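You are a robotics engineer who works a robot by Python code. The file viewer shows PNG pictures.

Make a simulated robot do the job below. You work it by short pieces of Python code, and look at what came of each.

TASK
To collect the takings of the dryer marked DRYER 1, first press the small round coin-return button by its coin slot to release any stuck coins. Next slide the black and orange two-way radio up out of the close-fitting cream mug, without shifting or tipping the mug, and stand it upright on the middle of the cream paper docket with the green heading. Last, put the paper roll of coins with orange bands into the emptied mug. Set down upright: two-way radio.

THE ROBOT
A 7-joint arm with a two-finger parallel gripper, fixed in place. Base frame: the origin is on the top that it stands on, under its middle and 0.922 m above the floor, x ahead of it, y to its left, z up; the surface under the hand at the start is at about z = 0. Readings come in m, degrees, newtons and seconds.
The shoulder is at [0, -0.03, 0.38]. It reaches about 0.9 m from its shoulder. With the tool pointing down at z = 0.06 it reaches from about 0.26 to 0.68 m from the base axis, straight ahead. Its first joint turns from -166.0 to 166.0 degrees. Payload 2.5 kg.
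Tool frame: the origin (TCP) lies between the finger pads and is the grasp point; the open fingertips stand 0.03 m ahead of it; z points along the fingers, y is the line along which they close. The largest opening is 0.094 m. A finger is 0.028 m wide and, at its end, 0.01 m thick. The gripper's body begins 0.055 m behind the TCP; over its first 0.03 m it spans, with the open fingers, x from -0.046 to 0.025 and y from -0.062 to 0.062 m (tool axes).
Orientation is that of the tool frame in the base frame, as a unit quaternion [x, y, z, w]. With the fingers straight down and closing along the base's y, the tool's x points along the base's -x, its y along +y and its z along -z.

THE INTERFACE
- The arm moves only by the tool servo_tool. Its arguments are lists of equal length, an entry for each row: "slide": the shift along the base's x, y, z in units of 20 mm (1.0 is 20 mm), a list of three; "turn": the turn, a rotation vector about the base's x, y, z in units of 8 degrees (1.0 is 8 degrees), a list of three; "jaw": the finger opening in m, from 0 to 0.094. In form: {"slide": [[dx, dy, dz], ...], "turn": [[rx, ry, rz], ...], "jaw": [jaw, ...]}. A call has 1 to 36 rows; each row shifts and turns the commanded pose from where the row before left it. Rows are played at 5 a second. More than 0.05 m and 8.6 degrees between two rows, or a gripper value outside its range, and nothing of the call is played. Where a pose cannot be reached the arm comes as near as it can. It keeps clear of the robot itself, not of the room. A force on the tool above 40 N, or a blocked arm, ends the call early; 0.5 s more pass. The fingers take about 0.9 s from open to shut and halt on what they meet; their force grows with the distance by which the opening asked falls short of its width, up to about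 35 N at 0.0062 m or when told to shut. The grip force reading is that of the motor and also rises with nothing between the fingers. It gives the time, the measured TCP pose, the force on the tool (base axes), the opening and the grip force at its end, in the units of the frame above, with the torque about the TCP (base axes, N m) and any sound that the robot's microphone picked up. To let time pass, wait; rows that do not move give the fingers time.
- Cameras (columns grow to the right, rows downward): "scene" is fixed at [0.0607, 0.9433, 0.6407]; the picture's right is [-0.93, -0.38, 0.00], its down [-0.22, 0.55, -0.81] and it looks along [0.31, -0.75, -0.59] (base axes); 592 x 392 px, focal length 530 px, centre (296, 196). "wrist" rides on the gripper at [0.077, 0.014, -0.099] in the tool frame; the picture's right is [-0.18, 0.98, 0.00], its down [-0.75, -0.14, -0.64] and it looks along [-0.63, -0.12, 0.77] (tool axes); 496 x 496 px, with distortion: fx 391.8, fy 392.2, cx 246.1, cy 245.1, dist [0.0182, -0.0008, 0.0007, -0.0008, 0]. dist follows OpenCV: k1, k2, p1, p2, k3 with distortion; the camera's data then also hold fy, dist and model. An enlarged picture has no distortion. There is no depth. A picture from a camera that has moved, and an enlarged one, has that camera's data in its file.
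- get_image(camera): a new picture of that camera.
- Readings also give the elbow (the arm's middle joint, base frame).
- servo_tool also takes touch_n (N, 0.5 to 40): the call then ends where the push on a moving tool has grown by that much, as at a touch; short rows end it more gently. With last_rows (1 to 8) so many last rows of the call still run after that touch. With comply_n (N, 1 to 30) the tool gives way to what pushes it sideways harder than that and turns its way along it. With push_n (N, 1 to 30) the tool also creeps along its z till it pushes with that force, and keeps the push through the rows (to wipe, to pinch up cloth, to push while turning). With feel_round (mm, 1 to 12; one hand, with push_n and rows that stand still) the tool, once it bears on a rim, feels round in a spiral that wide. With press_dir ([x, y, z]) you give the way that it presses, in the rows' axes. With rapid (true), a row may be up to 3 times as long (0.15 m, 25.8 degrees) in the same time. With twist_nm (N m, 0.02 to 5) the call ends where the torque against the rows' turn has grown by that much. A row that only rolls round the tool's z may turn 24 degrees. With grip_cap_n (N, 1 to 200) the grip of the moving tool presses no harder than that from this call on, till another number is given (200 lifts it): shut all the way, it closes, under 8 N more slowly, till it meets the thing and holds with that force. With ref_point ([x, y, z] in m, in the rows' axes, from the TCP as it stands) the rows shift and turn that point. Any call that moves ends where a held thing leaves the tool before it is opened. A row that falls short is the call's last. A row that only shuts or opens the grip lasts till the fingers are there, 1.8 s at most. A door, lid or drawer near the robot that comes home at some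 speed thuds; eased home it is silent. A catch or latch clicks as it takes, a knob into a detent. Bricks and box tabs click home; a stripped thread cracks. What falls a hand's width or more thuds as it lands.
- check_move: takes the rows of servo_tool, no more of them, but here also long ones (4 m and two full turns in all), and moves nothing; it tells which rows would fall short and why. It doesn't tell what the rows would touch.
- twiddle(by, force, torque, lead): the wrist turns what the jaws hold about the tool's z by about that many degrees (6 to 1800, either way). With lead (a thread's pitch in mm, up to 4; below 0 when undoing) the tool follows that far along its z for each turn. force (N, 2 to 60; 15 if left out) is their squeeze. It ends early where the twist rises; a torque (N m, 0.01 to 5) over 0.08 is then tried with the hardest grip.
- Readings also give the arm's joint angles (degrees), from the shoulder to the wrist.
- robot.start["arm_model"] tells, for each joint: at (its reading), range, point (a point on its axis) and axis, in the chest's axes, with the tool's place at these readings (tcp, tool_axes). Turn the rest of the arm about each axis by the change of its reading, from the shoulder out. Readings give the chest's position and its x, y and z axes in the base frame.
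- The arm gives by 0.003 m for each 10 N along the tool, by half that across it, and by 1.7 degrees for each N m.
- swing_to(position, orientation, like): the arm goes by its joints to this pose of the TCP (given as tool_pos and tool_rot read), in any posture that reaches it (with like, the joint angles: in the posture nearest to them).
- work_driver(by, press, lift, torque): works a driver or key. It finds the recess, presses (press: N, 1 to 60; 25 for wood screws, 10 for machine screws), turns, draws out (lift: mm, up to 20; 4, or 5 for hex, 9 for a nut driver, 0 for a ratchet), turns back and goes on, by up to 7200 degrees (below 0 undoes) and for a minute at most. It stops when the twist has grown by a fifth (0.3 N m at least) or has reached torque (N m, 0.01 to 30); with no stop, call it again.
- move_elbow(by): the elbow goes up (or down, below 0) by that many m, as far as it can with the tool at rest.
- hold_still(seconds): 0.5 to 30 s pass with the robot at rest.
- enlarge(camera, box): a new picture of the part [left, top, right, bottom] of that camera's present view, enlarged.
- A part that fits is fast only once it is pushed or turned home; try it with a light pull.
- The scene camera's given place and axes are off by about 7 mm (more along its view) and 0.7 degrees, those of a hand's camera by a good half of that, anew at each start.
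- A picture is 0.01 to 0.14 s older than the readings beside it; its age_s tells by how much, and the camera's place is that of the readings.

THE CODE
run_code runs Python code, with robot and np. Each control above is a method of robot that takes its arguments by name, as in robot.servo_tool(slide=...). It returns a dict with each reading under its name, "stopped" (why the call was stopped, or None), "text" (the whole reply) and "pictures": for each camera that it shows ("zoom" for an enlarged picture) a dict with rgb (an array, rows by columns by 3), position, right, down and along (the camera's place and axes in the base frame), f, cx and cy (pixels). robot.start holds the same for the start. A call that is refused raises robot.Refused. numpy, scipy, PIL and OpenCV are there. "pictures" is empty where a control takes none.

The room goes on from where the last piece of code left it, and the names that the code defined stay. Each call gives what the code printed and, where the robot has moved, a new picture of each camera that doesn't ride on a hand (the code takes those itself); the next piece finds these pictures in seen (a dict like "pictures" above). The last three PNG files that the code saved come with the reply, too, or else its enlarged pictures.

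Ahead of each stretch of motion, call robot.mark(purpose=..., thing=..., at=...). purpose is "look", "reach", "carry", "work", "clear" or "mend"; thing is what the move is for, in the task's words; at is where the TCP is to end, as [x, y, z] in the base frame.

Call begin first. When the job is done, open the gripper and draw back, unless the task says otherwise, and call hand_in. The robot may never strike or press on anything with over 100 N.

Request:
begin()

```text
The code runs in /workdir/runs/start0.
clock: 0.0
tool_pos: [0.2603, 0.3901, 0.383]
tool_rot: [0.0, 1.0, 0.0, 0.001]
force: [-0.8, 0.2, 0.2]
moment: [0.05, 0.04, 0.03]
gripper_width: 0.094
grasp_force: 0.1
joint angles: [-58.6, 24.6, -0.7, 91.6, 0.3, 63.8, 57.9]
elbow: [0.0977, 0.1301, 0.698]
chest position: [-0.0001, -0.0005, 0.3808]
chest axes: [[1.0, 0.0002, 0.0], [-0.0002, 1.0, 0.0], [0.0, 0.0, 1.0]]
at 0 s; pictures: scene
```

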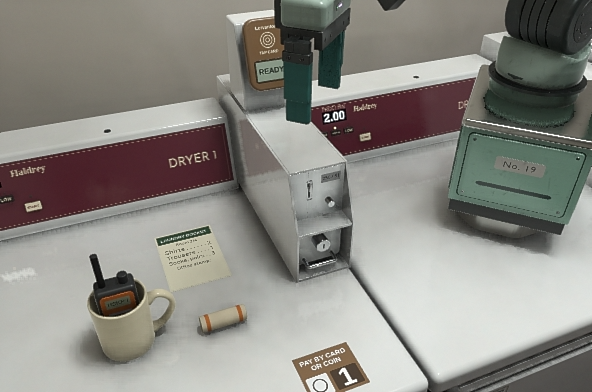

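```python
from PIL import Image
import json
print({k:v for k,v in robot.start.items() if k not in('pictures',)})
def sv(p,name,s=1):
    im=Image.fromarray(np.asarray(p['rgb']).astype(np.uint8))
    if s!=1: im=im.resize((int(im.width*s),int(im.height*s)),Image.LANCZOS)
    im.save(name)
r=robot.get_image(camera='scene'); S0=r['pictures']['scene']; sv(S0,'s0.png',2)
r=robot.get_image(camera='wrist'); W0=r['pictures']['wrist']; sv(W0,'w0.png',2)
print({k:v for k,v in S0.items() if k!='rgb'});print({k:v for k,v in W0.items() if k!='rgb'})
r=robot.enlarge(camera='scene',box=[270,150,390,290]); Z0=r['pictures']['zoom']; sv(Z0,'z0.png')
print({k:v for k,v in Z0.items() if k!='rgb'},Z0['rgb'].shape)
```

```text
{'stopped': None, 'text': 'clock: 0.0\ntool_pos: [0.2603, 0.3901, 0.383]\ntool_rot: [0.0, 1.0, 0.0, 0.001]\nforce: [-0.8, 0.2, 0.2]\nmoment: [0.05, 0.04, 0.03]\ngripper_width: 0.094\ngrasp_force: 0.1\njoint angles: [-58.6, 24.6, -0.7, 91.6, 0.3, 63.8, 57.9]\nelbow: [0.0977, 0.1301, 0.698]\nchest position: [-0.0001, -0.0005, 0.3808]\nchest axes: [[1.0, 0.0002, 0.0], [-0.0002, 1.0, 0.0], [0.0, 0.0, 1.0]]', 'clock': 0.0, 'tool_pos': [0.2603, 0.3901, 0.383], 'tool_rot': [0.0, 1.0, 0.0, 0.001], 'force': [-0.8, 0.2, 0.2], 'moment': [0.05, 0.04, 0.03], 'gripper_width': 0.094, 'grasp_force': 0.1, 'joint angles': [-58.6, 24.6, -0.7, 91.6, 0.3, 63.8, 57.9], 'elbow': [0.0977, 0.1301, 0.698], 'chest position': [-0.0001, -0.0005, 0.3808], 'chest axes': [[1.0, 0.0002, 0.0], [-0.0002, 1.0, 0.0], [0.0, 0.0, 1.0]], 'arm_model': {'at': [-58.64, 24.56, -0.65, 91.6, 0.3, 63.84, 57.91], 'range': [[-164.0, 164.0], [-84.0, 118.0], [-147.0, 147.0], [2.0, 147.0], [-164.0, 164.0], [-115.0, 115.0], [-172.0, 172.0]], 'point': [[0.0, -0.03, -0.11], [0.0, -0.03, 0.0], [0.0237, 0.0089, 0.0998], [0.0971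, 0.1285, 0.3171], [0.1552, 0.2215, 0.3048], [0.2603, 0.3892, 0.2076], [0.2603, 0.3892, 0.1376]], 'axis': [[0.0, 0.0, -1.0], [-0.8539, 0.5204, 0.0], [0.2163, 0.355, 0.9095], [-0.8485, 0.5292, -0.0047], [0.4768, 0.7604, -0.441], [-0.8473, 0.5312, 0.0], [0.0, 0.0, -1.0]], 'slides': [False, False, False, False, False, False, False], 'tcp': [0.2603, 0.3892, 0.0026], 'tool_axes': [[-1.0, -0.0001, 0.0], [-0.0001, 1.0, 0.0], [0.0, 0.0, -1.0]]}}
{'position': array([0.0607, 0.9433, 0.6407]), 'right': array([-0.9255, -0.3787,  0.    ]), 'down': array([-0.2239,  0.5472, -0.8065]), 'along': array([ 0.3054, -0.7465, -0.5912]), 'f': 530.2, 'cx': 296.0, 'cy': 196.0, 'age_s': 0.078}
{'position': array([0.1827, 0.4032, 0.4832]), 'right': array([0.1842, 0.9829, 0.0012]), 'down': array([ 0.7541, -0.1421,  0.6411]), 'along': array([ 0.6303, -0.1171, -0.7674]), 'f': 391.8, 'cx': 246.1, 'cy': 245.1, 'fy': 392.2, 'dist': array([ 0.0182, -0.0008,  0.0007, -0.0008,  0.    ]), 'model': 'radial', 'age_s': 0.042}
{'position': array([0.0607, 0.9433, 0.6407]), 'right': array([-0.9255, -0.3787,  0.    ]), 'down': array([-0.2239,  0.5472, -0.8065]), 'along': array([ 0.3054, -0.7465, -0.5912]), 'f': 1484.5, 'cx': 200.8, 'cy': 128.8, 'age_s': 0.078} (392, 592, 3)
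at 0 s; pictures: s0.png, w0.png, z0.png
```

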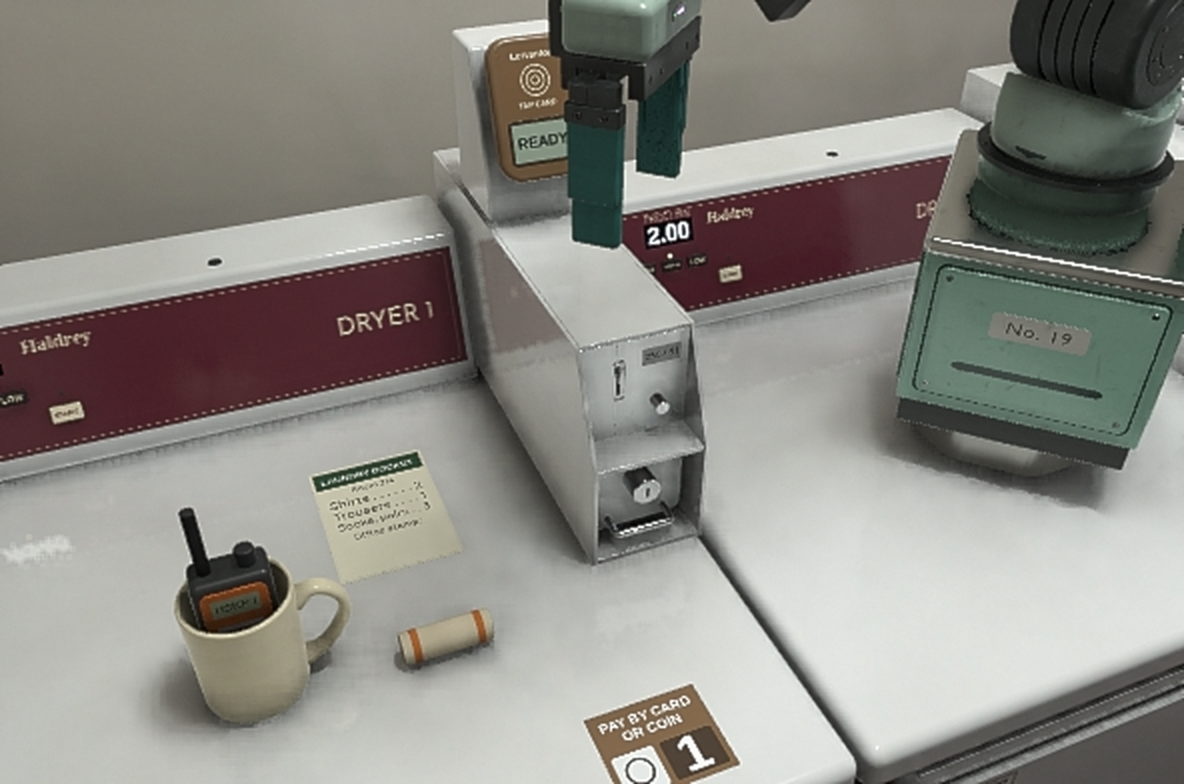

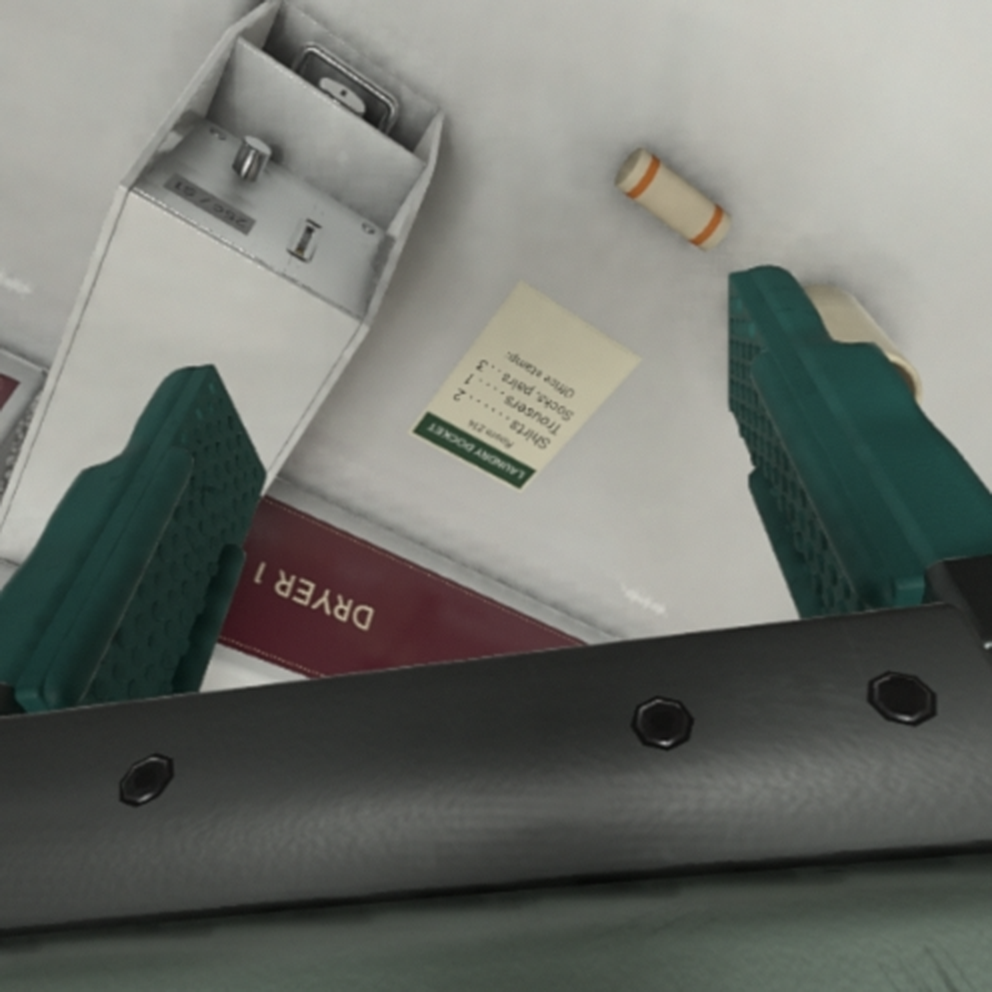

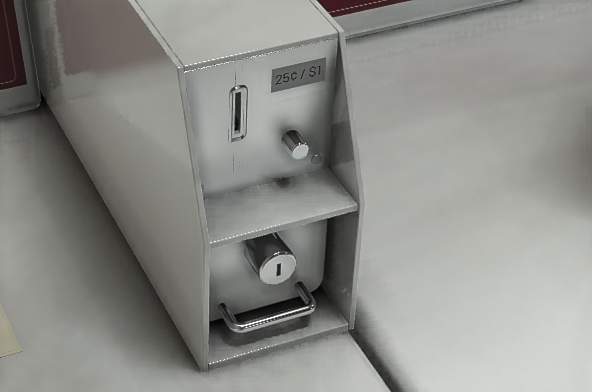

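```python
import cv2
def zoom(cam,box,name,s=1):
    p=robot.enlarge(camera=cam,box=box)['pictures']['zoom']; sv(p,name,s)
    print(name,{k:(np.round(v,4) if not isinstance(v,str) else v) for k,v in p.items() if k!='rgb'},p['rgb'].shape)
    return p
def ray(p,u,v):
    f=p['f'];fy=p.get('fy',f)
    x=(u-p['cx'])/f;y=(v-p['cy'])/fy
    if 'dist' in p and p['dist'] is not None:
        K=np.array([[f,0,p['cx']],[0,fy,p['cy']],[0,0,1]])
        x,y=cv2.undistortPoints(np.array([[[u,v]]],float),K,np.array(p['dist'],float))[0,0]
    d=np.array(p['along'])+x*np.array(p['right'])+y*np.array(p['down'])
    return np.array(p['position'],float),d/np.linalg.norm(d)
def onz(p,u,v,z=0):
    o,d=ray(p,u,v);return o+d*(z-o[2])/d[2]
def tri(*obs):
    A=np.zeros((3,3));b=np.zeros(3);rs=[ray(*o) for o in obs]
    for o,d in rs:
        M=np.eye(3)-np.outer(d,d);A+=M;b+=M@o
    X=np.linalg.solve(A,b)
    return X,[round(float(np.linalg.norm(np.cross(X-o,d)))*1000,1) for o,d in rs]
def proj(p,X):
    q=np.array(X)-p['position'];z=q@p['along']
    x=q@p['right']/z;y=q@p['down']/z
    if 'dist' in p and p['dist'] is not None:
        k1,k2,p1,p2,k3=p['dist'];r2=x*x+y*y;c=1+k1*r2+k2*r2*r2
        x,y=x*c+2*p1*x*y+p2*(r2+2*x*x),y*c+p1*(r2+2*y*y)+2*p2*x*y
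    return np.array([p['cx']+p['f']*x,p['cy']+p.get('fy',p['f'])*y])
np.set_printoptions(precision=4,suppress=True)
Zs=zoom('scene',[280,155,370,245],'a.png',2)
Zw=zoom('wrist',[50,0,230,180],'b.png',2)
Zm=zoom('scene',[70,245,190,370],'c.png',2)
```

```text
a.png {'position': array([0.0607, 0.9433, 0.6407]), 'right': array([-0.9255, -0.3787,  0.    ]), 'down': array([-0.2239,  0.5472, -0.8065]), 'along': array([ 0.3054, -0.7465, -0.5912]), 'f': np.float64(2309.1), 'cx': np.float64(169.7), 'cy': np.float64(178.6), 'age_s': np.float64(0.078)} (392, 592, 3)
b.png {'position': array([0.1827, 0.4032, 0.4832]), 'right': array([0.1842, 0.9829, 0.0012]), 'down': array([ 0.7541, -0.1421,  0.6411]), 'along': array([ 0.6303, -0.1171, -0.7674]), 'f': np.float64(1085.4), 'cx': np.float64(540.0), 'cy': np.float64(674.7), 'age_s': np.float64(0.042)} (496, 496, 3)
c.png {'position': array([0.0607, 0.9433, 0.6407]), 'right': array([-0.9255, -0.3787,  0.    ]), 'down': array([-0.2239,  0.5472, -0.8065]), 'along': array([ 0.3054, -0.7465, -0.5912]), 'f': np.float64(1662.6), 'cx': np.float64(816.6), 'cy': np.float64(-153.7), 'age_s': np.float64(0.078)} (392, 592, 3)
at 0 s; pictures: a.png, b.png, c.png
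```

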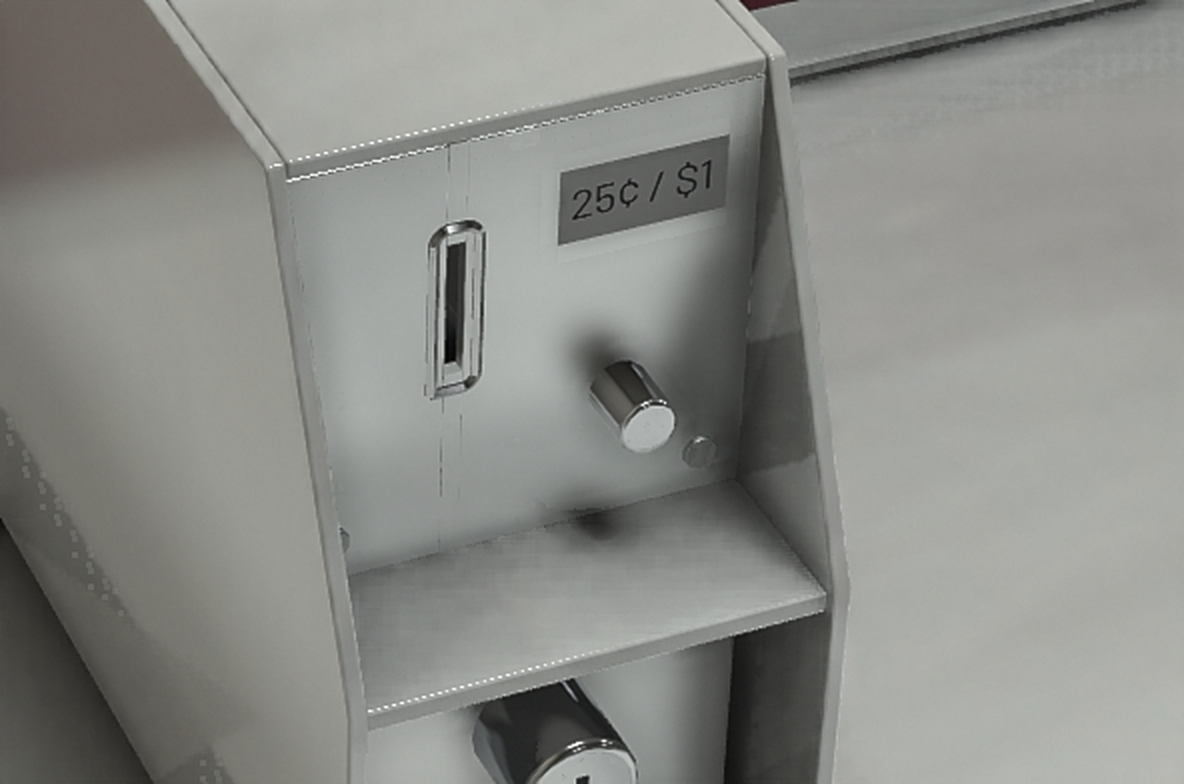

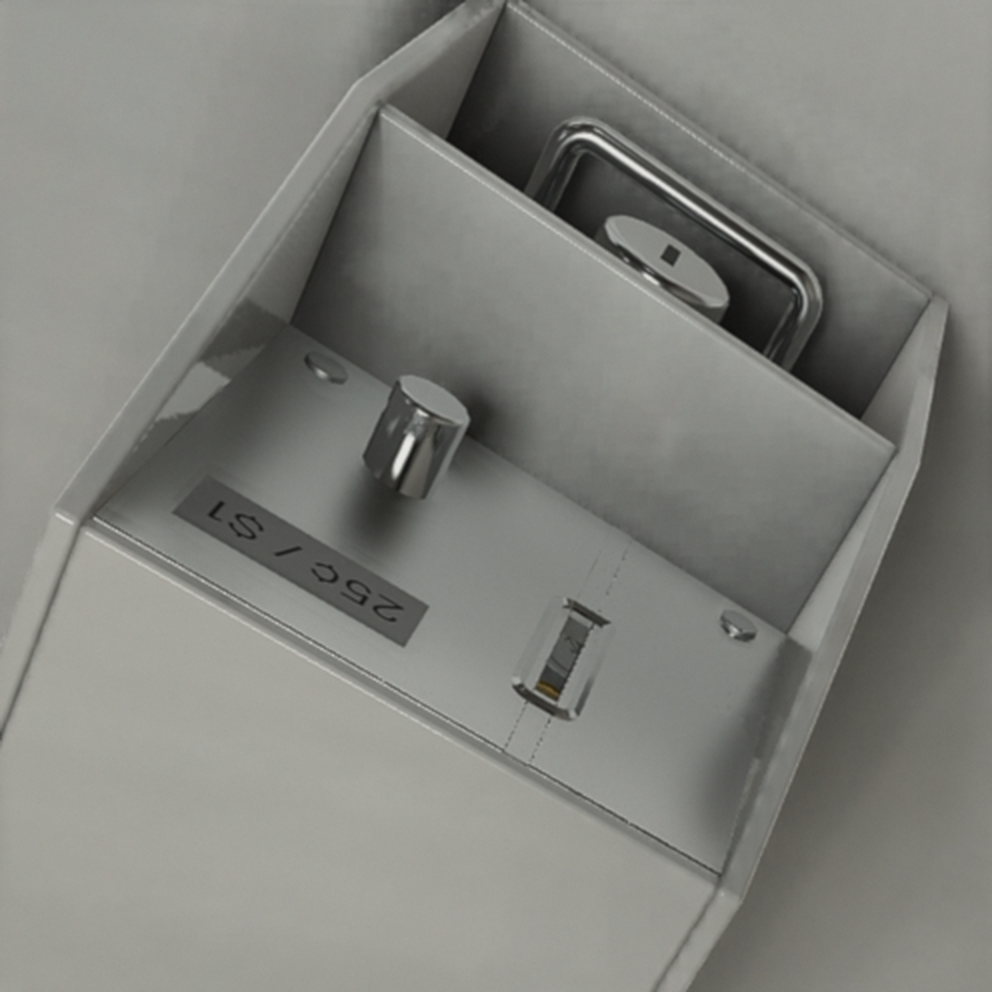

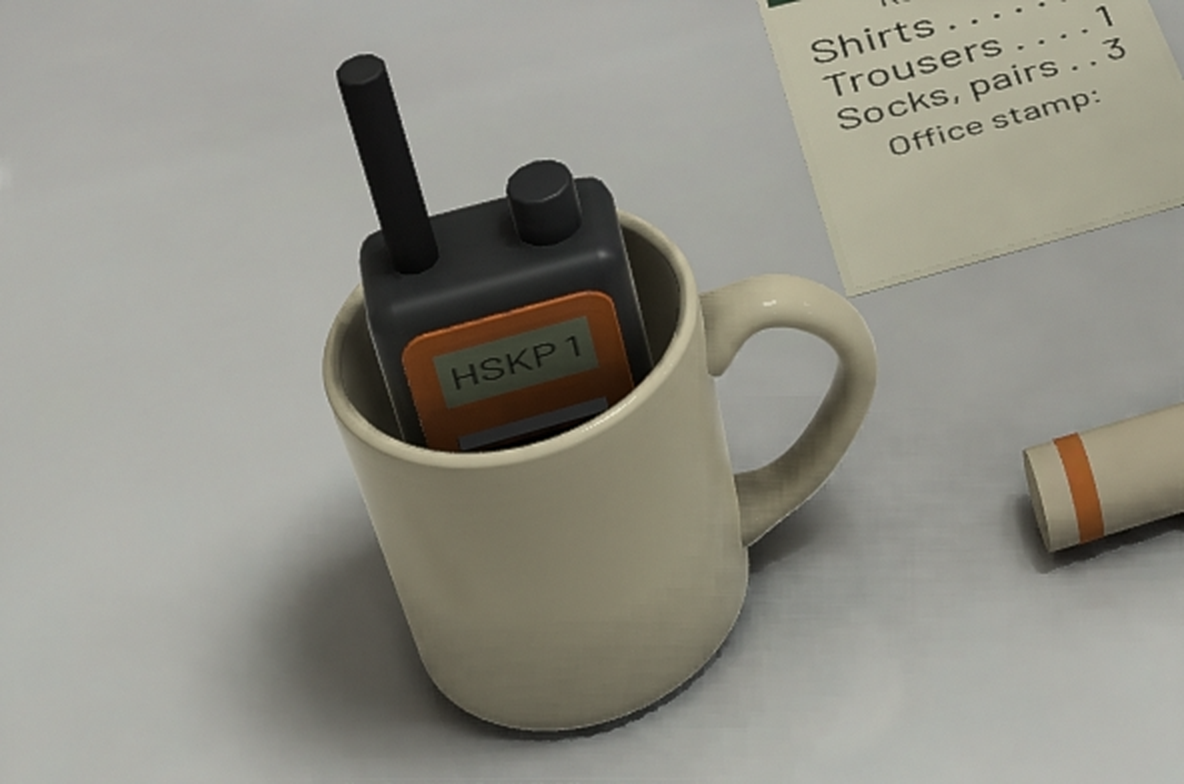

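```python
pts={'button':((648,427),(433,398)),
'topL':((286,166),(722,881)),
'topR':((766,60),(90,521)),
'shelfL':((368,712),(893,449)),
'shelfR':((826,595),(382,106)),
'shelfRb':((738,480),(291,324)),
'screwR':((700,451),(326,366)),
'lab_tl':((561,172),(406,647)),
'lab_bl':((558,245),(429,605)),
'lab_tr':((730,135),(173,512)),
'lab_br':((724,207),(208,476)),
}
P={}
for k,(a,b) in pts.items():
    P[k],e=tri((Zs,a[0]/2,a[1]/2),(Zw,b[0]/2,b[1]/2));print(k,P[k],e)
Zd=zoom('scene',[140,215,260,345],'a.png',2)
Zwd=zoom('wrist',[190,60,380,250],'b.png',2)
Zwm=zoom('wrist',[340,100,496,256],'c.png',2)
```

```text
button [0.2683 0.2822 0.1183] [0.4, 0.4]
topL [0.3251 0.3221 0.1877] [0.2, 0.2]
topR [0.2589 0.2524 0.1845] [0.0, 0.0]
shelfL [0.2976 0.3491 0.0916] [0.6, 0.6]
shelfR [0.2317 0.2808 0.0879] [0.6, 0.6]
shelfRb [0.2592 0.2526 0.0873] [0.1, 0.1]
screwR [0.2648 0.2597 0.0977] [0.2, 0.2]
lab_tl [0.2876 0.283  0.1716] [0.3, 0.3]
lab_bl [0.2877 0.2825 0.1551] [0.1, 0.1]
lab_tr [0.2636 0.2572 0.1698] [0.1, 0.1]
lab_br [0.2639 0.257  0.1535] [0.1, 0.1]
a.png {'position': array([0.0607, 0.9433, 0.6407]), 'right': array([-0.9255, -0.3787,  0.    ]), 'down': array([-0.2239,  0.5472, -0.8065]), 'along': array([ 0.3054, -0.7465, -0.5912]), 'f': np.float64(1598.6), 'cx': np.float64(585.5), 'cy': np.float64(-57.3), 'age_s': np.float64(0.078)} (392, 592, 3)
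b.png {'position': array([0.1827, 0.4032, 0.4832]), 'right': array([0.1842, 0.9829, 0.0012]), 'down': array([ 0.7541, -0.1421,  0.6411]), 'along': array([ 0.6303, -0.1171, -0.7674]), 'f': np.float64(1024.2), 'cx': np.float64(146.4), 'cy': np.float64(482.5), 'age_s': np.float64(0.042)} (496, 496, 3)
c.png {'position': array([0.1827, 0.4032, 0.4832]), 'right': array([0.1842, 0.9829, 0.0012]), 'down': array([ 0.7541, -0.1421,  0.6411]), 'along': array([ 0.6303, -0.1171, -0.7674]), 'f': np.float64(1249.9), 'cx': np.float64(-297.9), 'cy': np.float64(461.2), 'age_s': np.float64(0.042)} (496, 496, 3)
at 0 s; pictures: a.png, b.png, c.png
```

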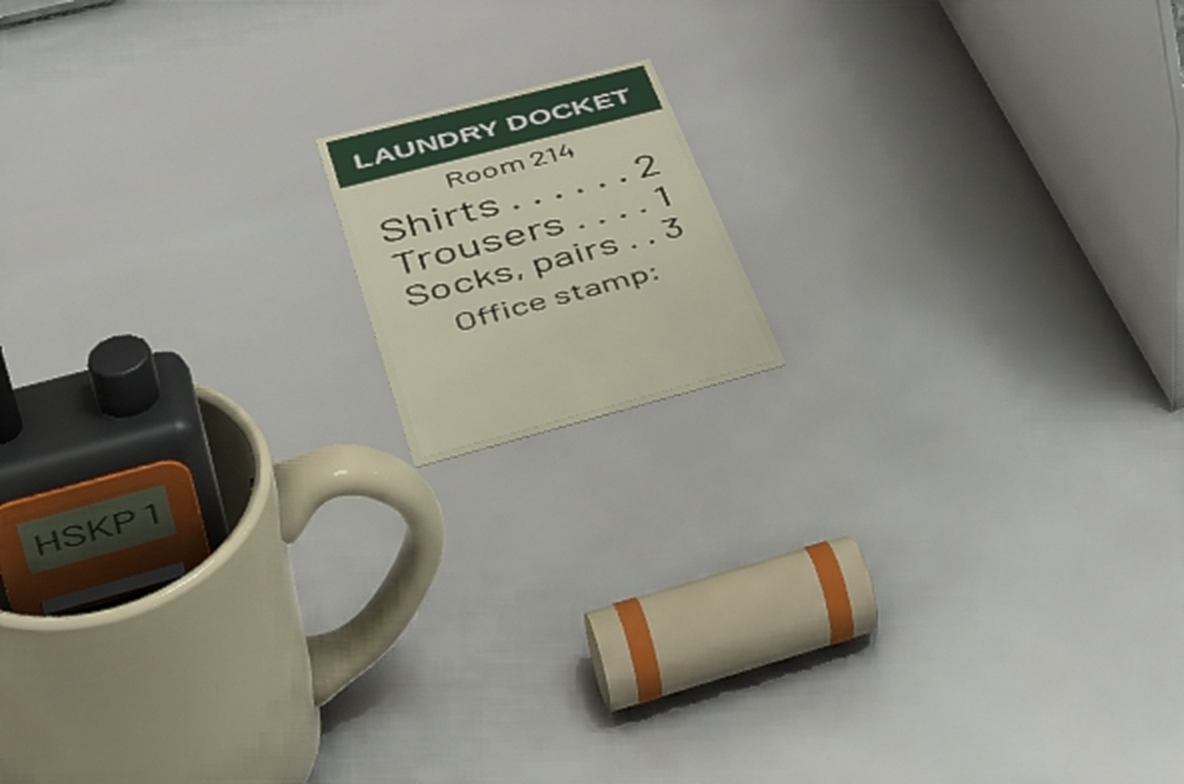

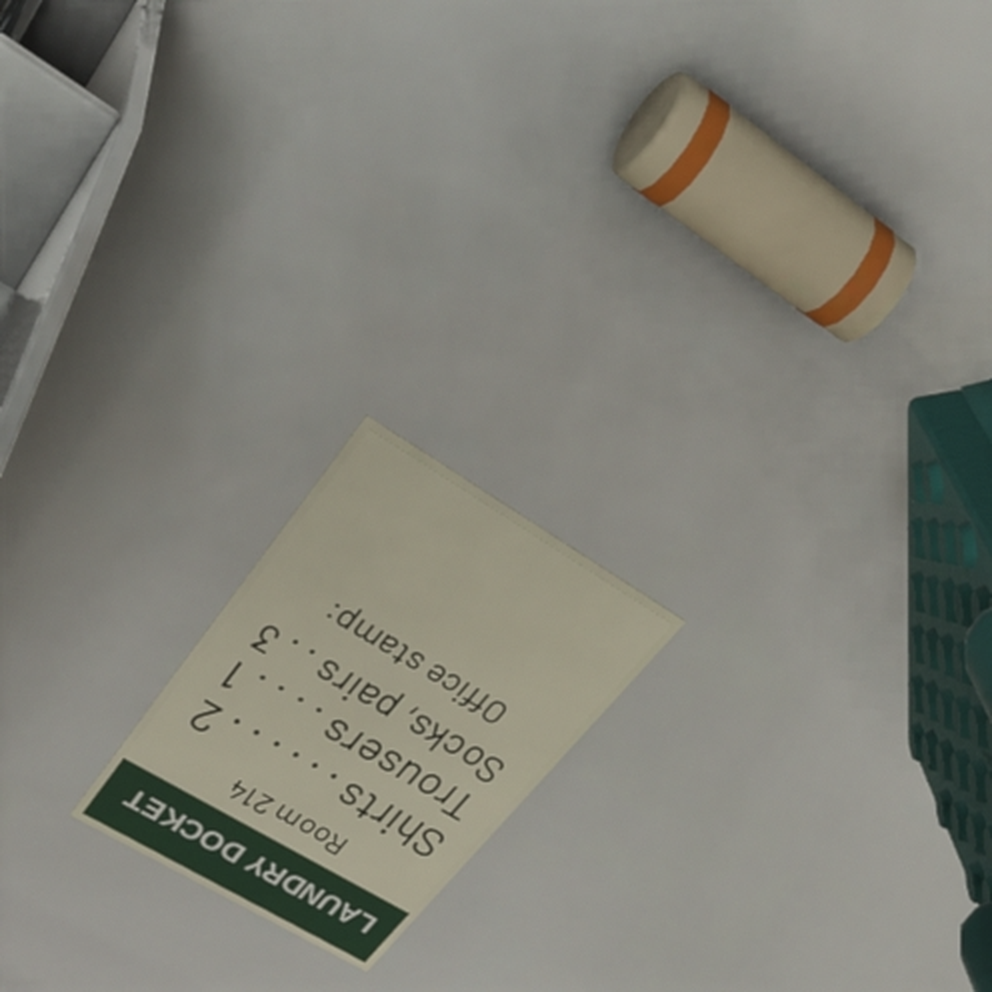

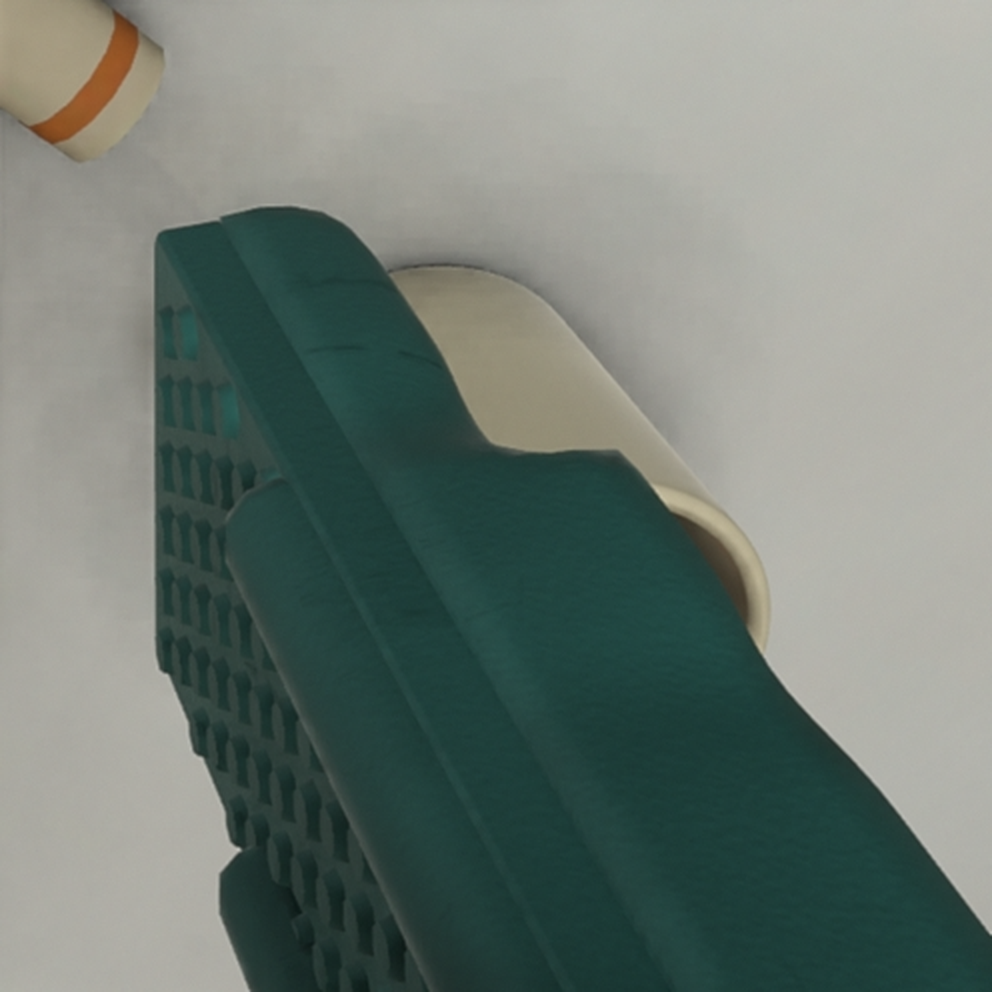

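```python
pts2={'d_tl':((317,139),(368,971)),'d_tr':((650,59),(72,814)),'d_br':((786,364),(367,416)),'d_bl':((417,467),(685,622)),
'roll':((732,624),(765,207))}
for k,(a,b) in pts2.items():
    P[k],e=tri((Zd,a[0]/2,a[1]/2),(Zwd,b[0]/2,b[1]/2));print(k,P[k],e,onz(Zd,a[0]/2,a[1]/2),onz(Zwd,b[0]/2,b[1]/2))
for a,b in(('d_tl','d_tr'),('d_tr','d_br'),('d_br','d_bl'),('d_bl','d_tl')):
    d=P[b]-P[a];print(a,b,np.linalg.norm(d),np.degrees(np.arctan2(d[1],d[0])))
for z in (0.09,0.1,0.11):
    print(z,[onz(Zm,u/2,v/2,z) for u,v in((323,365),(700,305),(512,335),(490,468))])
print([onz(Zm,u/2,v/2,0) for u,v in((425,670),(748,580),(560,731))])
```

```text
d_tl [ 0.5872  0.3516 -0.0027] [1.0, 1.0] [0.5837 0.3547 0.    ] [0.5862 0.3518 0.    ]
d_tr [ 0.5142  0.2758 -0.0057] [1.2, 1.2] [0.5088 0.2823 0.    ] [0.5117 0.2771 0.    ]
d_br [ 0.4093  0.3806 -0.0065] [0.1, 0.1] [0.4057 0.3862 0.    ] [0.4064 0.3809 0.    ]
d_bl [ 0.4829  0.456  -0.004 ] [0.2, 0.2] [0.48   0.4591 0.    ] [0.4807 0.4556 0.    ]
roll [0.3703 0.4802 0.0067] [0.8, 0.8] [0.3745 0.4752 0.    ] [0.3721 0.4812 0.    ]
d_tl d_tr 0.10528059860505615 -133.9282436902838
d_tr d_br 0.14822649242968672 135.0308154715999
d_br d_bl 0.10542259546169781 45.74054492998227
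d_bl d_tl 0.14762358885344573 -45.032739645261906
0.09 [array([0.5169, 0.588 , 0.09  ]), array([0.4507, 0.5417, 0.09  ]), array([0.484, 0.565, 0.09 ]), array([0.4645, 0.5979, 0.09  ])]
0.1 [array([0.5086, 0.5945, 0.1   ]), array([0.4436, 0.549 , 0.1   ]), array([0.4763, 0.5719, 0.1   ]), array([0.4572, 0.6042, 0.1   ])]
0.11 [array([0.5003, 0.6009, 0.11  ]), array([0.4366, 0.5563, 0.11  ]), array([0.4686, 0.5788, 0.11  ]), array([0.4498, 0.6105, 0.11  ])]
[array([0.5062, 0.5967, 0.    ]), array([0.4516, 0.5463, 0.    ]), array([0.4667, 0.5987, 0.    ])]
at 0 s; pictures: none, as the robot has not moved
```

```python
from scipy.spatial.transform import Rotation as Rot
from scipy.optimize import least_squares
AM=robot.start['arm_model'];CH=np.array(robot.start['chest position'])
def fk(q,full=False):
    T=np.eye(4);pts=[]
    for i in range(7):
        a=np.array(AM['axis'][i]);a=a/np.linalg.norm(a);p=np.array(AM['point'][i])
        pts.append(T[:3,:3]@p+T[:3,3]+CH)
        R=Rot.from_rotvec(a*np.radians(q[i]-AM['at'][i])).as_matrix()
        M=np.eye(4);M[:3,:3]=R;M[:3,3]=p-R@p;T=T@M
    pos=T[:3,:3]@np.array(AM['tcp'])+T[:3,3]+CH;R=T[:3,:3]@np.array(AM['tool_axes']).T
    return (pos,R,pts) if full else (pos,R)
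for q4 in (2,10,20,25,30,40,50):
    q=list(AM['at']);q[3]=q4;p,R,pts=fk(q,True);print(q4,np.linalg.norm(pts[5]-pts[1]))
Zf0=zoom('scene',[265,0,365,130],'a.png',2)
Zb0=zoom('scene',[430,40,592,250],'b.png',2)
Zwf0=zoom('wrist',[0,0,496,496],'c.png',2)
ST0=dict(pos=np.array(robot.start['tool_pos']),R=Rot.from_quat(robot.start['tool_rot']).as_matrix())
```

```text
2 0.6912078675468327
10 0.6938941951084633
20 0.6925148820119656
25 0.6898535605437265
30 0.6858837802276947
40 0.6740519059873843
50 0.6571103424387775
a.png {'position': array([0.0607, 0.9433, 0.6407]), 'right': array([-0.9255, -0.3787,  0.    ]), 'down': array([-0.2239,  0.5472, -0.8065]), 'along': array([ 0.3054, -0.7465, -0.5912]), 'f': np.float64(1598.6), 'cx': np.float64(238.7), 'cy': np.float64(591.0), 'age_s': np.float64(0.078)} (392, 592, 3)
b.png {'position': array([0.0607, 0.9433, 0.6407]), 'right': array([-0.9255, -0.3787,  0.    ]), 'down': array([-0.2239,  0.5472, -0.8065]), 'along': array([ 0.3054, -0.7465, -0.5912]), 'f': np.float64(989.6), 'cx': np.float64(39.5), 'cy': np.float64(291.2), 'age_s': np.float64(0.078)} (392, 592, 3)
c.png {'position': array([0.1827, 0.4032, 0.4832]), 'right': array([0.1842, 0.9829, 0.0012]), 'down': array([ 0.7541, -0.1421,  0.6411]), 'along': array([ 0.6303, -0.1171, -0.7674]), 'f': np.float64(394.6), 'cx': np.float64(245.6), 'cy': np.float64(245.4), 'age_s': np.float64(0.042)} (496, 496, 3)
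at 0 s; pictures: a.png, b.png, c.png
```

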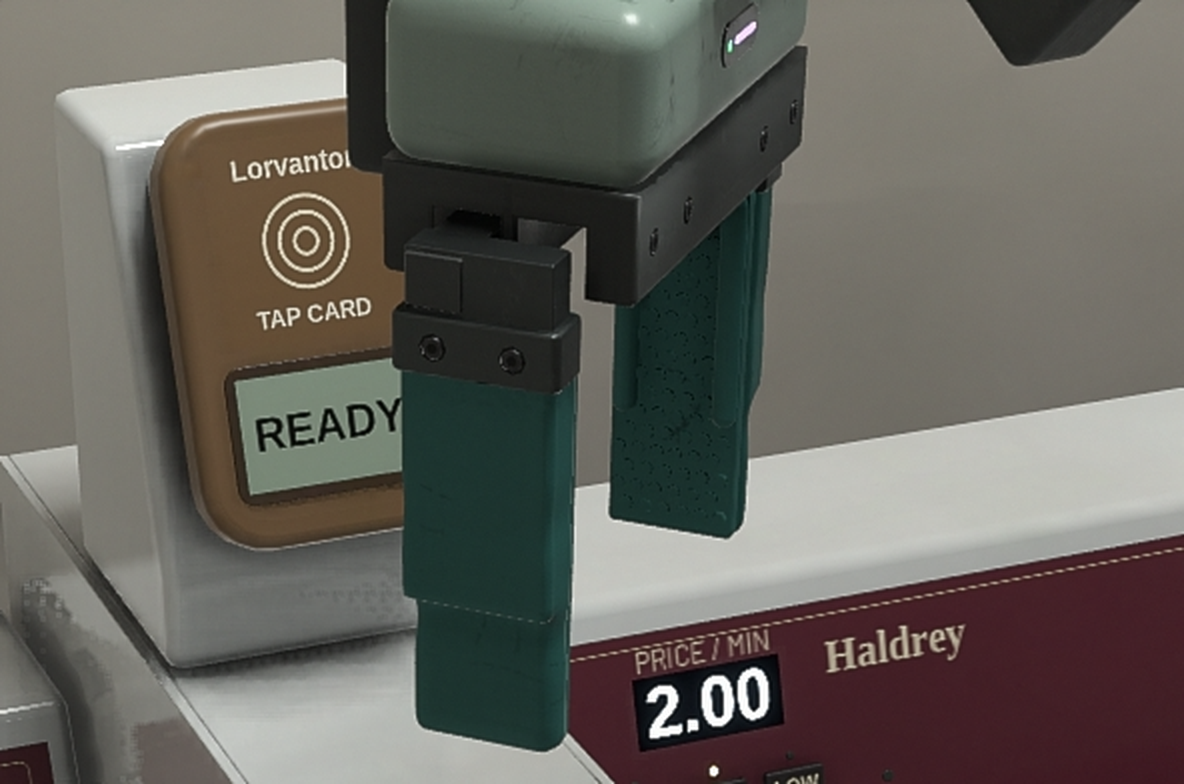

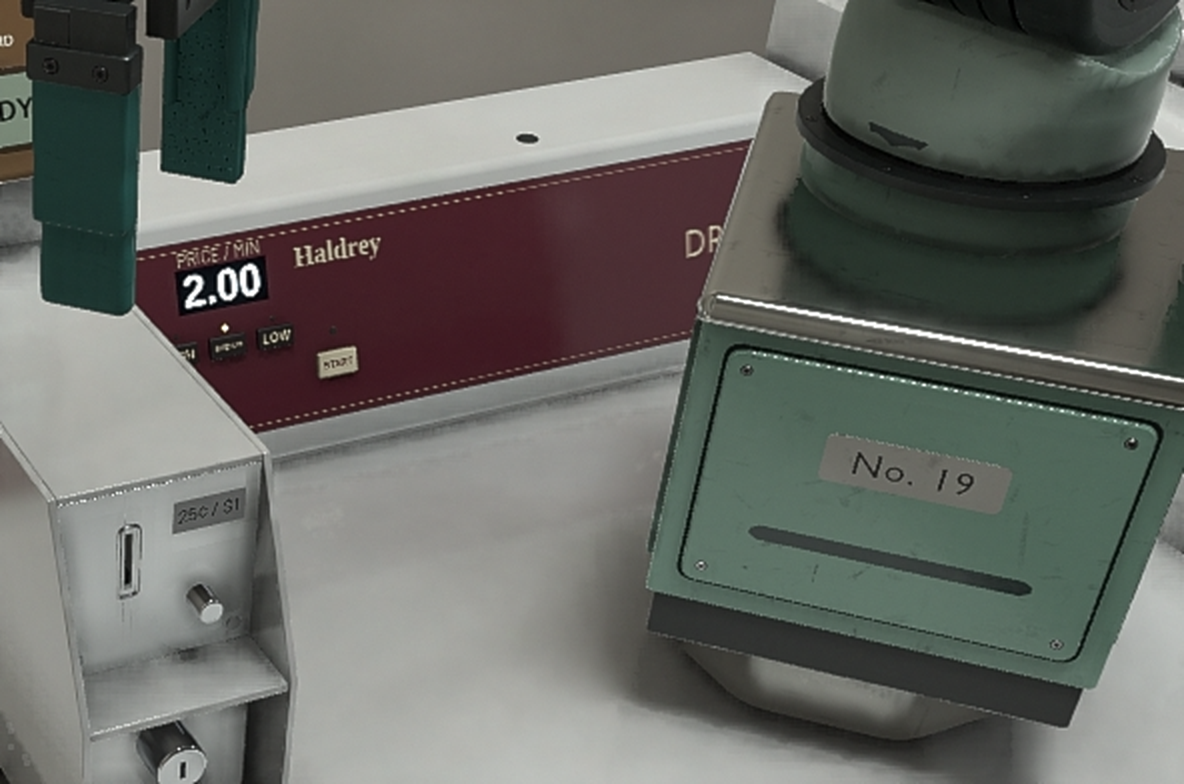

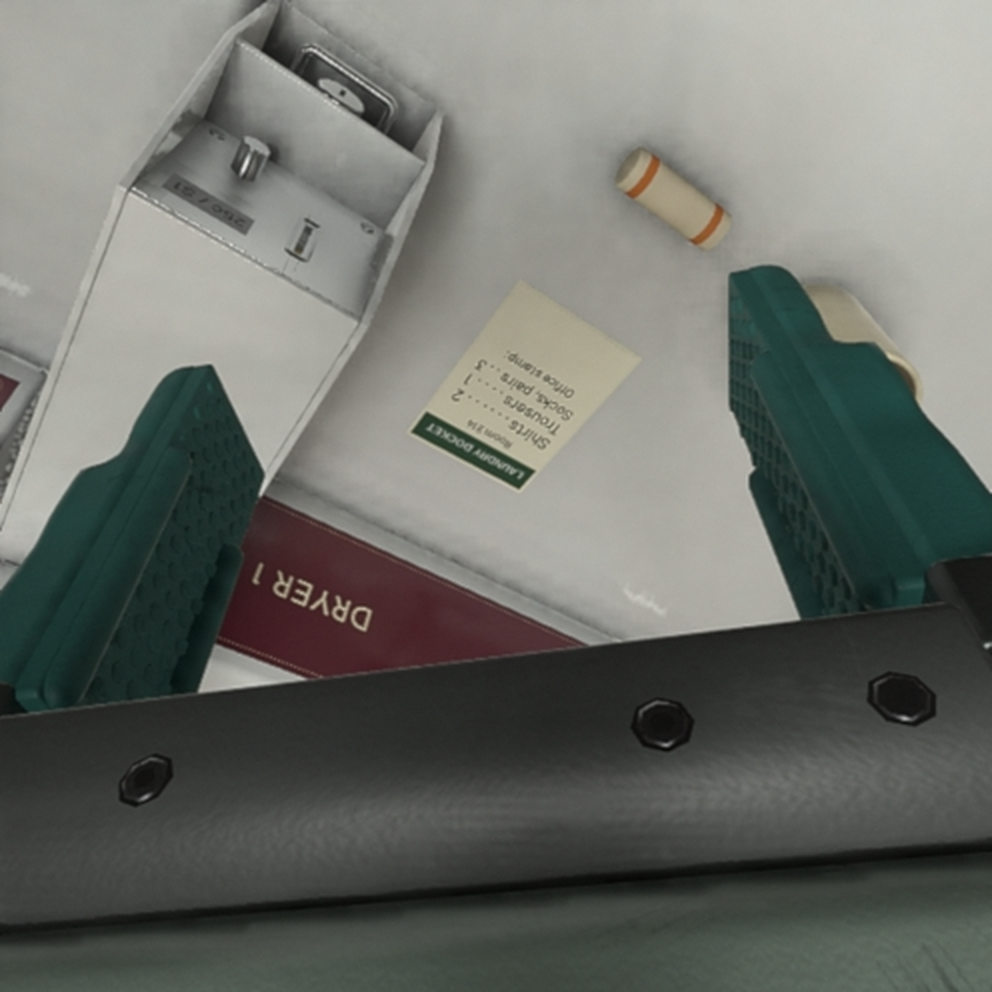

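```python
def toolpt(st,v): return st['pos']+st['R']@np.array(v)
for v in ([0.014,-0.047,0.03],[-0.014,-0.047,0.03],[0.014,0.047,0.03],[-0.014,0.047,0.03],[0.014,0.057,0.03],[-0.014,0.057,0.03]):
    print(v,proj(Zf0,toolpt(ST0,v))*2,proj(Zwf0,toolpt(ST0,v))*2)
AZ=45.5
def ee(az): a=np.radians(az);return np.array([np.cos(a),np.sin(a),0.])
e1=ee(AZ);e2=ee(AZ+90);ez=np.array([0,0,1.])
R0=np.diag([-1.,1,-1])
def rv(ax,deg): return Rot.from_rotvec(np.array(ax)/np.linalg.norm(ax)*np.radians(deg)).as_matrix()
def ori(yaw,tilt=0,side=0):
    # yaw about z; tilt>0: fingers point outward along azimuth yaw; side>0: fingers point to -e2
    return rv(ee(yaw),-side)@rv(ee(yaw+90),-tilt)@rv(ez,yaw)@R0
CMD=dict(pos=ST0['pos'].copy(),R=ST0['R'].copy(),jaw=0.094)
def chk(*poses,jaw=0.05):
    p,R=CMD['pos'],CMD['R'];sl=[];tu=[]
    for p2,R2 in poses:
        sl.append(((np.array(p2)-p)/0.02).tolist());tu.append((np.degrees(Rot.from_matrix(R2@R.T).as_rotvec())/8).tolist());p,R=np.array(p2),R2
    r=robot.check_move(slide=sl,turn=tu,jaw=[jaw]*len(sl));return r['text']
B=P['button']
Rb=ori(AZ,0,52);print(Rb)
print(chk((B+0.08*e2+0.03*ez,Rb),(B+0.02*e2+0.02*ez,Rb)))
M=np.array([0.476,0.572,0])
for t in (20,25,30,35,40):
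    print(t,chk((M+0.24*ez-0.015*e1,ori(AZ,t)),(M+0.13*ez-0.015*e1,ori(AZ,t)),(M+0.085*ez,ori(AZ,t))))
```

```text
[0.014, -0.047, 0.03] [740.183  528.4646] [236.3462 346.2494]
[-0.014, -0.047, 0.03] [615.6675 507.0687] [288.301  463.0459]
[0.014, 0.047, 0.03] [582.4583 724.5911] [751.5189 257.0981]
[-0.014, 0.047, 0.03] [445.885  698.0224] [748.1838 392.4712]
[0.014, 0.057, 0.03] [563.4978 748.168 ] [811.2714 246.7579]
[-0.014, 0.057, 0.03] [425.5081 720.9402] [801.0138 384.3638]
[[-0.7009 -0.4391  0.562 ]
 [-0.7133  0.4315 -0.5523]
 [-0.     -0.788  -0.6157]]
every row is in reach
20 would fall short: row 3 (row 3: the arm is stretched; short by 0.025 m and 0.0 degrees; no clear posture reaches the last pose from here; it does with the tool turned by [21.0, -21.0, 0.0] degrees about the base axes)
25 every row is in reach
30 every row is in reach
35 every row is in reach
40 every row is in reach
at 0 s; pictures: scene
```

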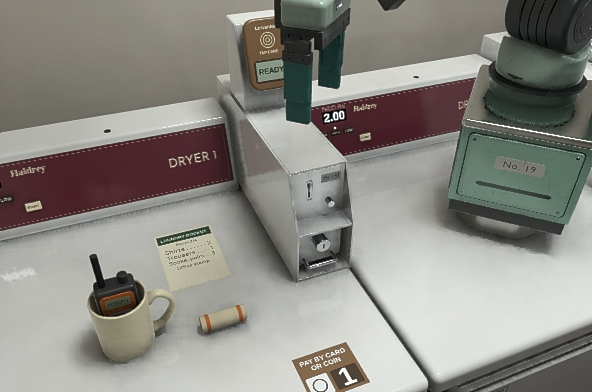

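```python
OBS=[]   # (name, cam, pic, u, v)
FIX=[]   # (world point, cam, pic, u, v, sigma_m)
def ob(name,cam,pic,U,V,s=2): OBS.append((name,cam,pic,U/s,V/s))
for k,(a,b) in pts.items(): ob(k,'s',Zs,*a);ob(k,'w',Zw,*b)
```

```text
Traceback (most recent call last):
  File "code7", line 5, in <module>
    for k,(a,b) in pts.items(): ob(k,'s',Zs,*a);ob(k,'w',Zw,*b)
                   ^^^^^^^^^
AttributeError: 'list' object has no attribute 'items'
at 0 s; pictures: none, as the robot has not moved
```

```python
pts1={'button':((648,427),(433,398)),'topL':((286,166),(722,881)),'topR':((766,60),(90,521)),
'shelfL':((368,712),(893,449)),'shelfR':((826,595),(382,106)),'shelfRb':((738,480),(291,324)),'screwR':((700,451),(326,366)),
'lab_tl':((561,172),(406,647)),'lab_bl':((558,245),(429,605)),'lab_tr':((730,135),(173,512)),'lab_br':((724,207),(208,476))}
OBS=[];FIX=[]
for k,(a,b) in pts1.items(): ob(k,'s',Zs,*a);ob(k,'w',Zw,*b)
for k,(a,b) in pts2.items(): ob(k,'s',Zd,*a);ob(k,'w',Zwd,*b)
# points riding on the tool: name, state, cam, pic, u, v
TP={'f-+':([0.0138,-0.047,0.03],0.0004),'f--':([-0.0138,-0.047,0.03],0.0004),'f++':([0.0138,0.047,0.03],0.0004),'f+-':([-0.0138,0.047,0.03],0.0004),
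    'sc1':([0.025,0.035,-0.065],0.01),'sc2':([0.025,0.02,-0.065],0.01),'sc3':([0.025,-0.02,-0.065],0.01)}
TOBS=[]
def tob(n,st,cam,pic,U,V,s=2): TOBS.append((n,st,cam,pic,U/s,V/s))
for n,uv in {'f-+':(213,364),'f--':(265,476),'f++':(729,272),'f+-':(729,409),'sc1':(902,698),'sc2':(663,724),'sc3':(146,780)}.items(): tob(n,ST0,'w',Zwf0,*uv)
for n,uv in {'f-+':(733,540),'f--':(609,518),'sc1':(654,241),'sc2':(688,210),'sc3':(763,139)}.items(): tob(n,ST0,'s',Zf0,*uv)
CAL={'s':np.zeros(6),'w':np.zeros(6)}
def cor(p,cam,c=None):
    c=CAL[cam] if c is None else c
    R=np.array([p['right'],p['down'],p['along']]).T
    R2=R@Rot.from_rotvec(c[3:]).as_matrix()
    q=dict(p);q['position']=p['position']+R@c[:3];q['right'],q['down'],q['along']=R2.T
    return q
def BA(verbose=True):
    names=sorted({o[0] for o in OBS});tn=list(TP)
    for n in names:
        if n not in P: P[n]=tri(*[(cor(o[2],o[1]),o[3],o[4]) for o in OBS if o[0]==n])[0]
    x0=np.concatenate([CAL['s'],CAL['w']]+[P[n] for n in names]+[TP[n][0] for n in tn])
    def res(x,parts=False):
        c={'s':x[:6],'w':x[6:12]};X={n:x[12+3*i:15+3*i] for i,n in enumerate(names+tn)}
        cache={}
        def g(pic,cam):
            if id(pic) not in cache: cache[id(pic)]=cor(pic,cam,c[cam])
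            return cache[id(pic)]
        r=[];lab=[]
        for n,cam,pic,u,v in OBS:
            q=g(pic,cam);d=(X[n]-q['position'])@q['along'];sg=np.hypot(0.8,0.0005*pic['f']/d)
            r+=list((proj(q,X[n])-(u,v))/sg);lab.append((n,cam))
        for n,st,cam,pic,u,v in TOBS:
            q=g(pic,cam);W=toolpt(st,X[n]);d=(W-q['position'])@q['along'];sg=np.hypot(0.8,0.0005*pic['f']/d)
            r+=list((proj(q,W)-(u,v))/sg);lab.append((n,cam))
        if parts: return lab,np.array(r).reshape(-1,2),X
        for n in tn: r+=list((X[n]-TP[n][0])/TP[n][1])
        r+=list(c['s']/[.005,.005,.008,.009,.009,.009])+list(c['w']/[.003,.003,.004,.005,.005,.005])
        D=['d_tl','d_tr','d_br','d_bl'];zm=np.mean([X[n][2] for n in D])
        r+=[(X[n][2]-zm)/0.0002 for n in D]+[(zm-0.0003)/0.002]
        for a,b in(('topL','topR'),('shelfL','shelfR'),('shelfR','shelfRb'),('lab_tl','lab_tr'),('lab_bl','lab_br')): r.append((X[a][2]-X[b][2])/0.0003)
        for a,b in(('lab_tl','lab_bl'),('lab_tr','lab_br')): r+=list((X[a][:2]-X[b][:2])/0.0002)
        return np.array(r)
    s=least_squares(res,x0,x_scale=0.001,loss='soft_l1');CAL['s']=s.x[:6];CAL['w']=s.x[6:12]
    lab,r,X=res(s.x,True)
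    for n in names: P[n]=X[n].copy()
    print('cal',{k:(v[:3]*1000,np.degrees(v[3:])) for k,v in CAL.items()},'rms',r.std())
    print('big',[(l,np.round(x,1)) for l,x in zip(lab,r) if np.abs(x).max()>2])
    if verbose:
        for n in names: print(n,X[n],'s,t',round(X[n]@e1,4),round(X[n]@e2,4))
        for n in tn: print(n,X[n])
BA()
```

```text
cal {'s': (array([ 5.6683,  0.5834, -0.74  ]), array([ 0.1653, -0.2094, -0.6108])), 'w': (array([ 4.4299, -2.1833,  0.7373]), array([ 0.2298, -0.1102,  0.0719]))} rms 0.28806598840751646
big []
button [0.263  0.2909 0.1289] s,t 0.3918 0.0163
d_bl [0.4755 0.4591 0.0012] s,t 0.6607 -0.0174
d_br [0.4021 0.3851 0.0012] s,t 0.5565 -0.0169
d_tl [0.5798 0.3559 0.0012] s,t 0.6602 -0.1641
d_tr [0.5061 0.2822 0.0012] s,t 0.556 -0.1632
lab_bl [0.2821 0.2915 0.1649] s,t 0.4056 0.0031
lab_br [0.2585 0.2677 0.1649] s,t 0.3721 0.0033
lab_tl [0.2821 0.2915 0.1807] s,t 0.4057 0.0031
lab_tr [0.2585 0.2677 0.1807] s,t 0.3721 0.0033
roll [0.3638 0.4828 0.0133] s,t 0.5993 0.0789
screwR [0.2595 0.2692 0.1093] s,t 0.3739 0.0036
shelfL [0.2922 0.3548 0.0999] s,t 0.4578 0.0403
shelfR [0.2272 0.2896 0.0998] s,t 0.3658 0.0409
shelfRb [0.2539 0.2628 0.0998] s,t 0.3654 0.0031
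topL [0.3191 0.3292 0.1953] s,t 0.4584 0.0031
topR [0.2538 0.2634 0.1953] s,t 0.3658 0.0036
f-+ [ 0.0138 -0.047   0.03  ]
f-- [-0.0137 -0.0471  0.0301]
f++ [0.0138 0.047  0.03  ]
f+- [-0.014   0.047   0.0299]
sc1 [ 0.024   0.0383 -0.0633]
sc2 [ 0.024   0.0209 -0.0632]
sc3 [ 0.0236 -0.0219 -0.063 ]
at 0 s; pictures: none, as the robot has not moved
```

```python
from scipy.spatial.transform import Slerp, RotationSpline
from scipy.interpolate import PchipInterpolator, CubicSpline
CUR=dict(pos=ST0['pos'].copy(),R=ST0['R'].copy(),jaw=0.094,q=robot.start['joint angles'])
def upd(r,jaw=None):
    CUR['pos']=np.array(r['tool_pos']);CUR['R']=Rot.from_quat(r['tool_rot']).as_matrix();CUR['q']=r['joint angles'];CUR['w']=r['gripper_width']
    if jaw is not None: CUR['jaw']=jaw
def state(): return dict(pos=CUR['pos'].copy(),R=CUR['R'].copy(),w=CUR.get('w'))
def rows_from(poses):
    p,R=CUR['pos'],CUR['R'];sl=[];tu=[];jw=[]
    for p2,R2,j in poses:
        sl.append(((p2-p)/0.02).tolist());tu.append((np.degrees(Rot.from_matrix(R2@R.T).as_rotvec())/8).tolist());jw.append(float(j));p,R=p2,R2
    return dict(slide=sl,turn=tu,jaw=jw)
def ease(n,a=0.25):
    t=(np.arange(n)+0.5)/n;v=np.minimum(1,np.minimum(t,1-t)/a);return np.cumsum(v)/v.sum()
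def bez(C,u):
    C=[np.array(c,float) for c in C]
    while len(C)>1: C=[a+(b-a)*u for a,b in zip(C,C[1:])]
    return C[0]
def slerp(Ra,Rb,u): return Rot.from_rotvec(Rot.from_matrix(Rb@Ra.T).as_rotvec()*u).as_matrix()@Ra
def curve(ctrl,R,jaw,n,rot=(0,1),jw=(0,0.8),frm=None):
    p0,Ra,j0=frm if frm else (CUR['pos'],CUR['R'],CUR['jaw'])
    f=lambda u,w:float(np.clip((u-w[0])/(w[1]-w[0]),0,1))
    return [(bez([p0]+list(ctrl),u),slerp(Ra,R,f(u,rot)),j0+(jaw-j0)*f(u,jw)) for u in ease(n)]
def info(poses):
    rw=rows_from(poses);print('rows',len(poses),'max mm',round(max(np.linalg.norm(s) for s in rw['slide'])*20,1),'max deg',round(max(np.linalg.norm(s) for s in rw['turn'])*8,1))
    t=robot.check_move(**rw)['text'];print(t);return t
def play(poses,**kw):
    r=robot.servo_tool(**rows_from(poses),**kw);upd(r,poses[-1][2]);print(r['text'])
    print('stopped:',r['stopped'],'| err mm',(CUR['pos']-poses[-1][0])*1000,'deg',np.degrees(Rot.from_matrix(CUR['R']@poses[-1][1].T).as_rotvec()));return r
Rb=ori(AZ,0,55);EDGE=np.array([0,-0.0085,0.0295])
pre=P['button']+0.03*e2-Rb@EDGE
path=curve([pre+0.06*e2+0.09*ez,pre],Rb,0.0,14,rot=(0,0.92))
print(pre)
if 'every row' in info(path):
    robot.mark(purpose='reach',thing='coin-return button',at=pre.tolist())
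    r=play(path);ST1=state()
    W1=robot.get_image(camera='wrist')['pictures']['wrist'];sv(W1,'a.png',2)
    Zs1=zoom('scene',[230,60,500,300],'b.png',2)
```

```text
[0.2209 0.3323 0.1389]
rows 14 max mm 29.7 max deg 7.2
every row is in reach
clock: 3.1
tool_pos: [0.2206, 0.3294, 0.1379]
tool_rot: [-0.344, 0.819, -0.424, 0.177]
force: [-0.9, -0.4, -0.3]
moment: [0.01, 0.0, 0.01]
gripper_width: 0.0001
grasp_force: 27.6
joint angles: [-84.2, 58.4, -8.4, 99.4, -41.4, 64.5, 65.0]
elbow: [0.0379, 0.2985, 0.5394]
joints allow a turn about the tool's z of: [130.0, -260.0]
chest position: [-0.0001, -0.0005, 0.3808]
chest axes: [[1.0, 0.0, 0.0], [0.0, 1.0, 0.0], [0.0, 0.0, 1.0]]
stopped: None | err mm [-0.3016 -2.8831 -0.9734] deg [0.1382 0.2866 0.014 ]
b.png {'position': array([0.0607, 0.9433, 0.6407]), 'right': array([-0.9255, -0.3787,  0.    ]), 'down': array([-0.2239,  0.5472, -0.8065]), 'along': array([ 0.3054, -0.7465, -0.5912]), 'f': np.float64(865.9), 'cx': np.float64(183.3), 'cy': np.float64(222.1), 'age_s': np.float64(0.093)} (392, 592, 3)
at 3 s; pictures: scene, a.png, b.png
```

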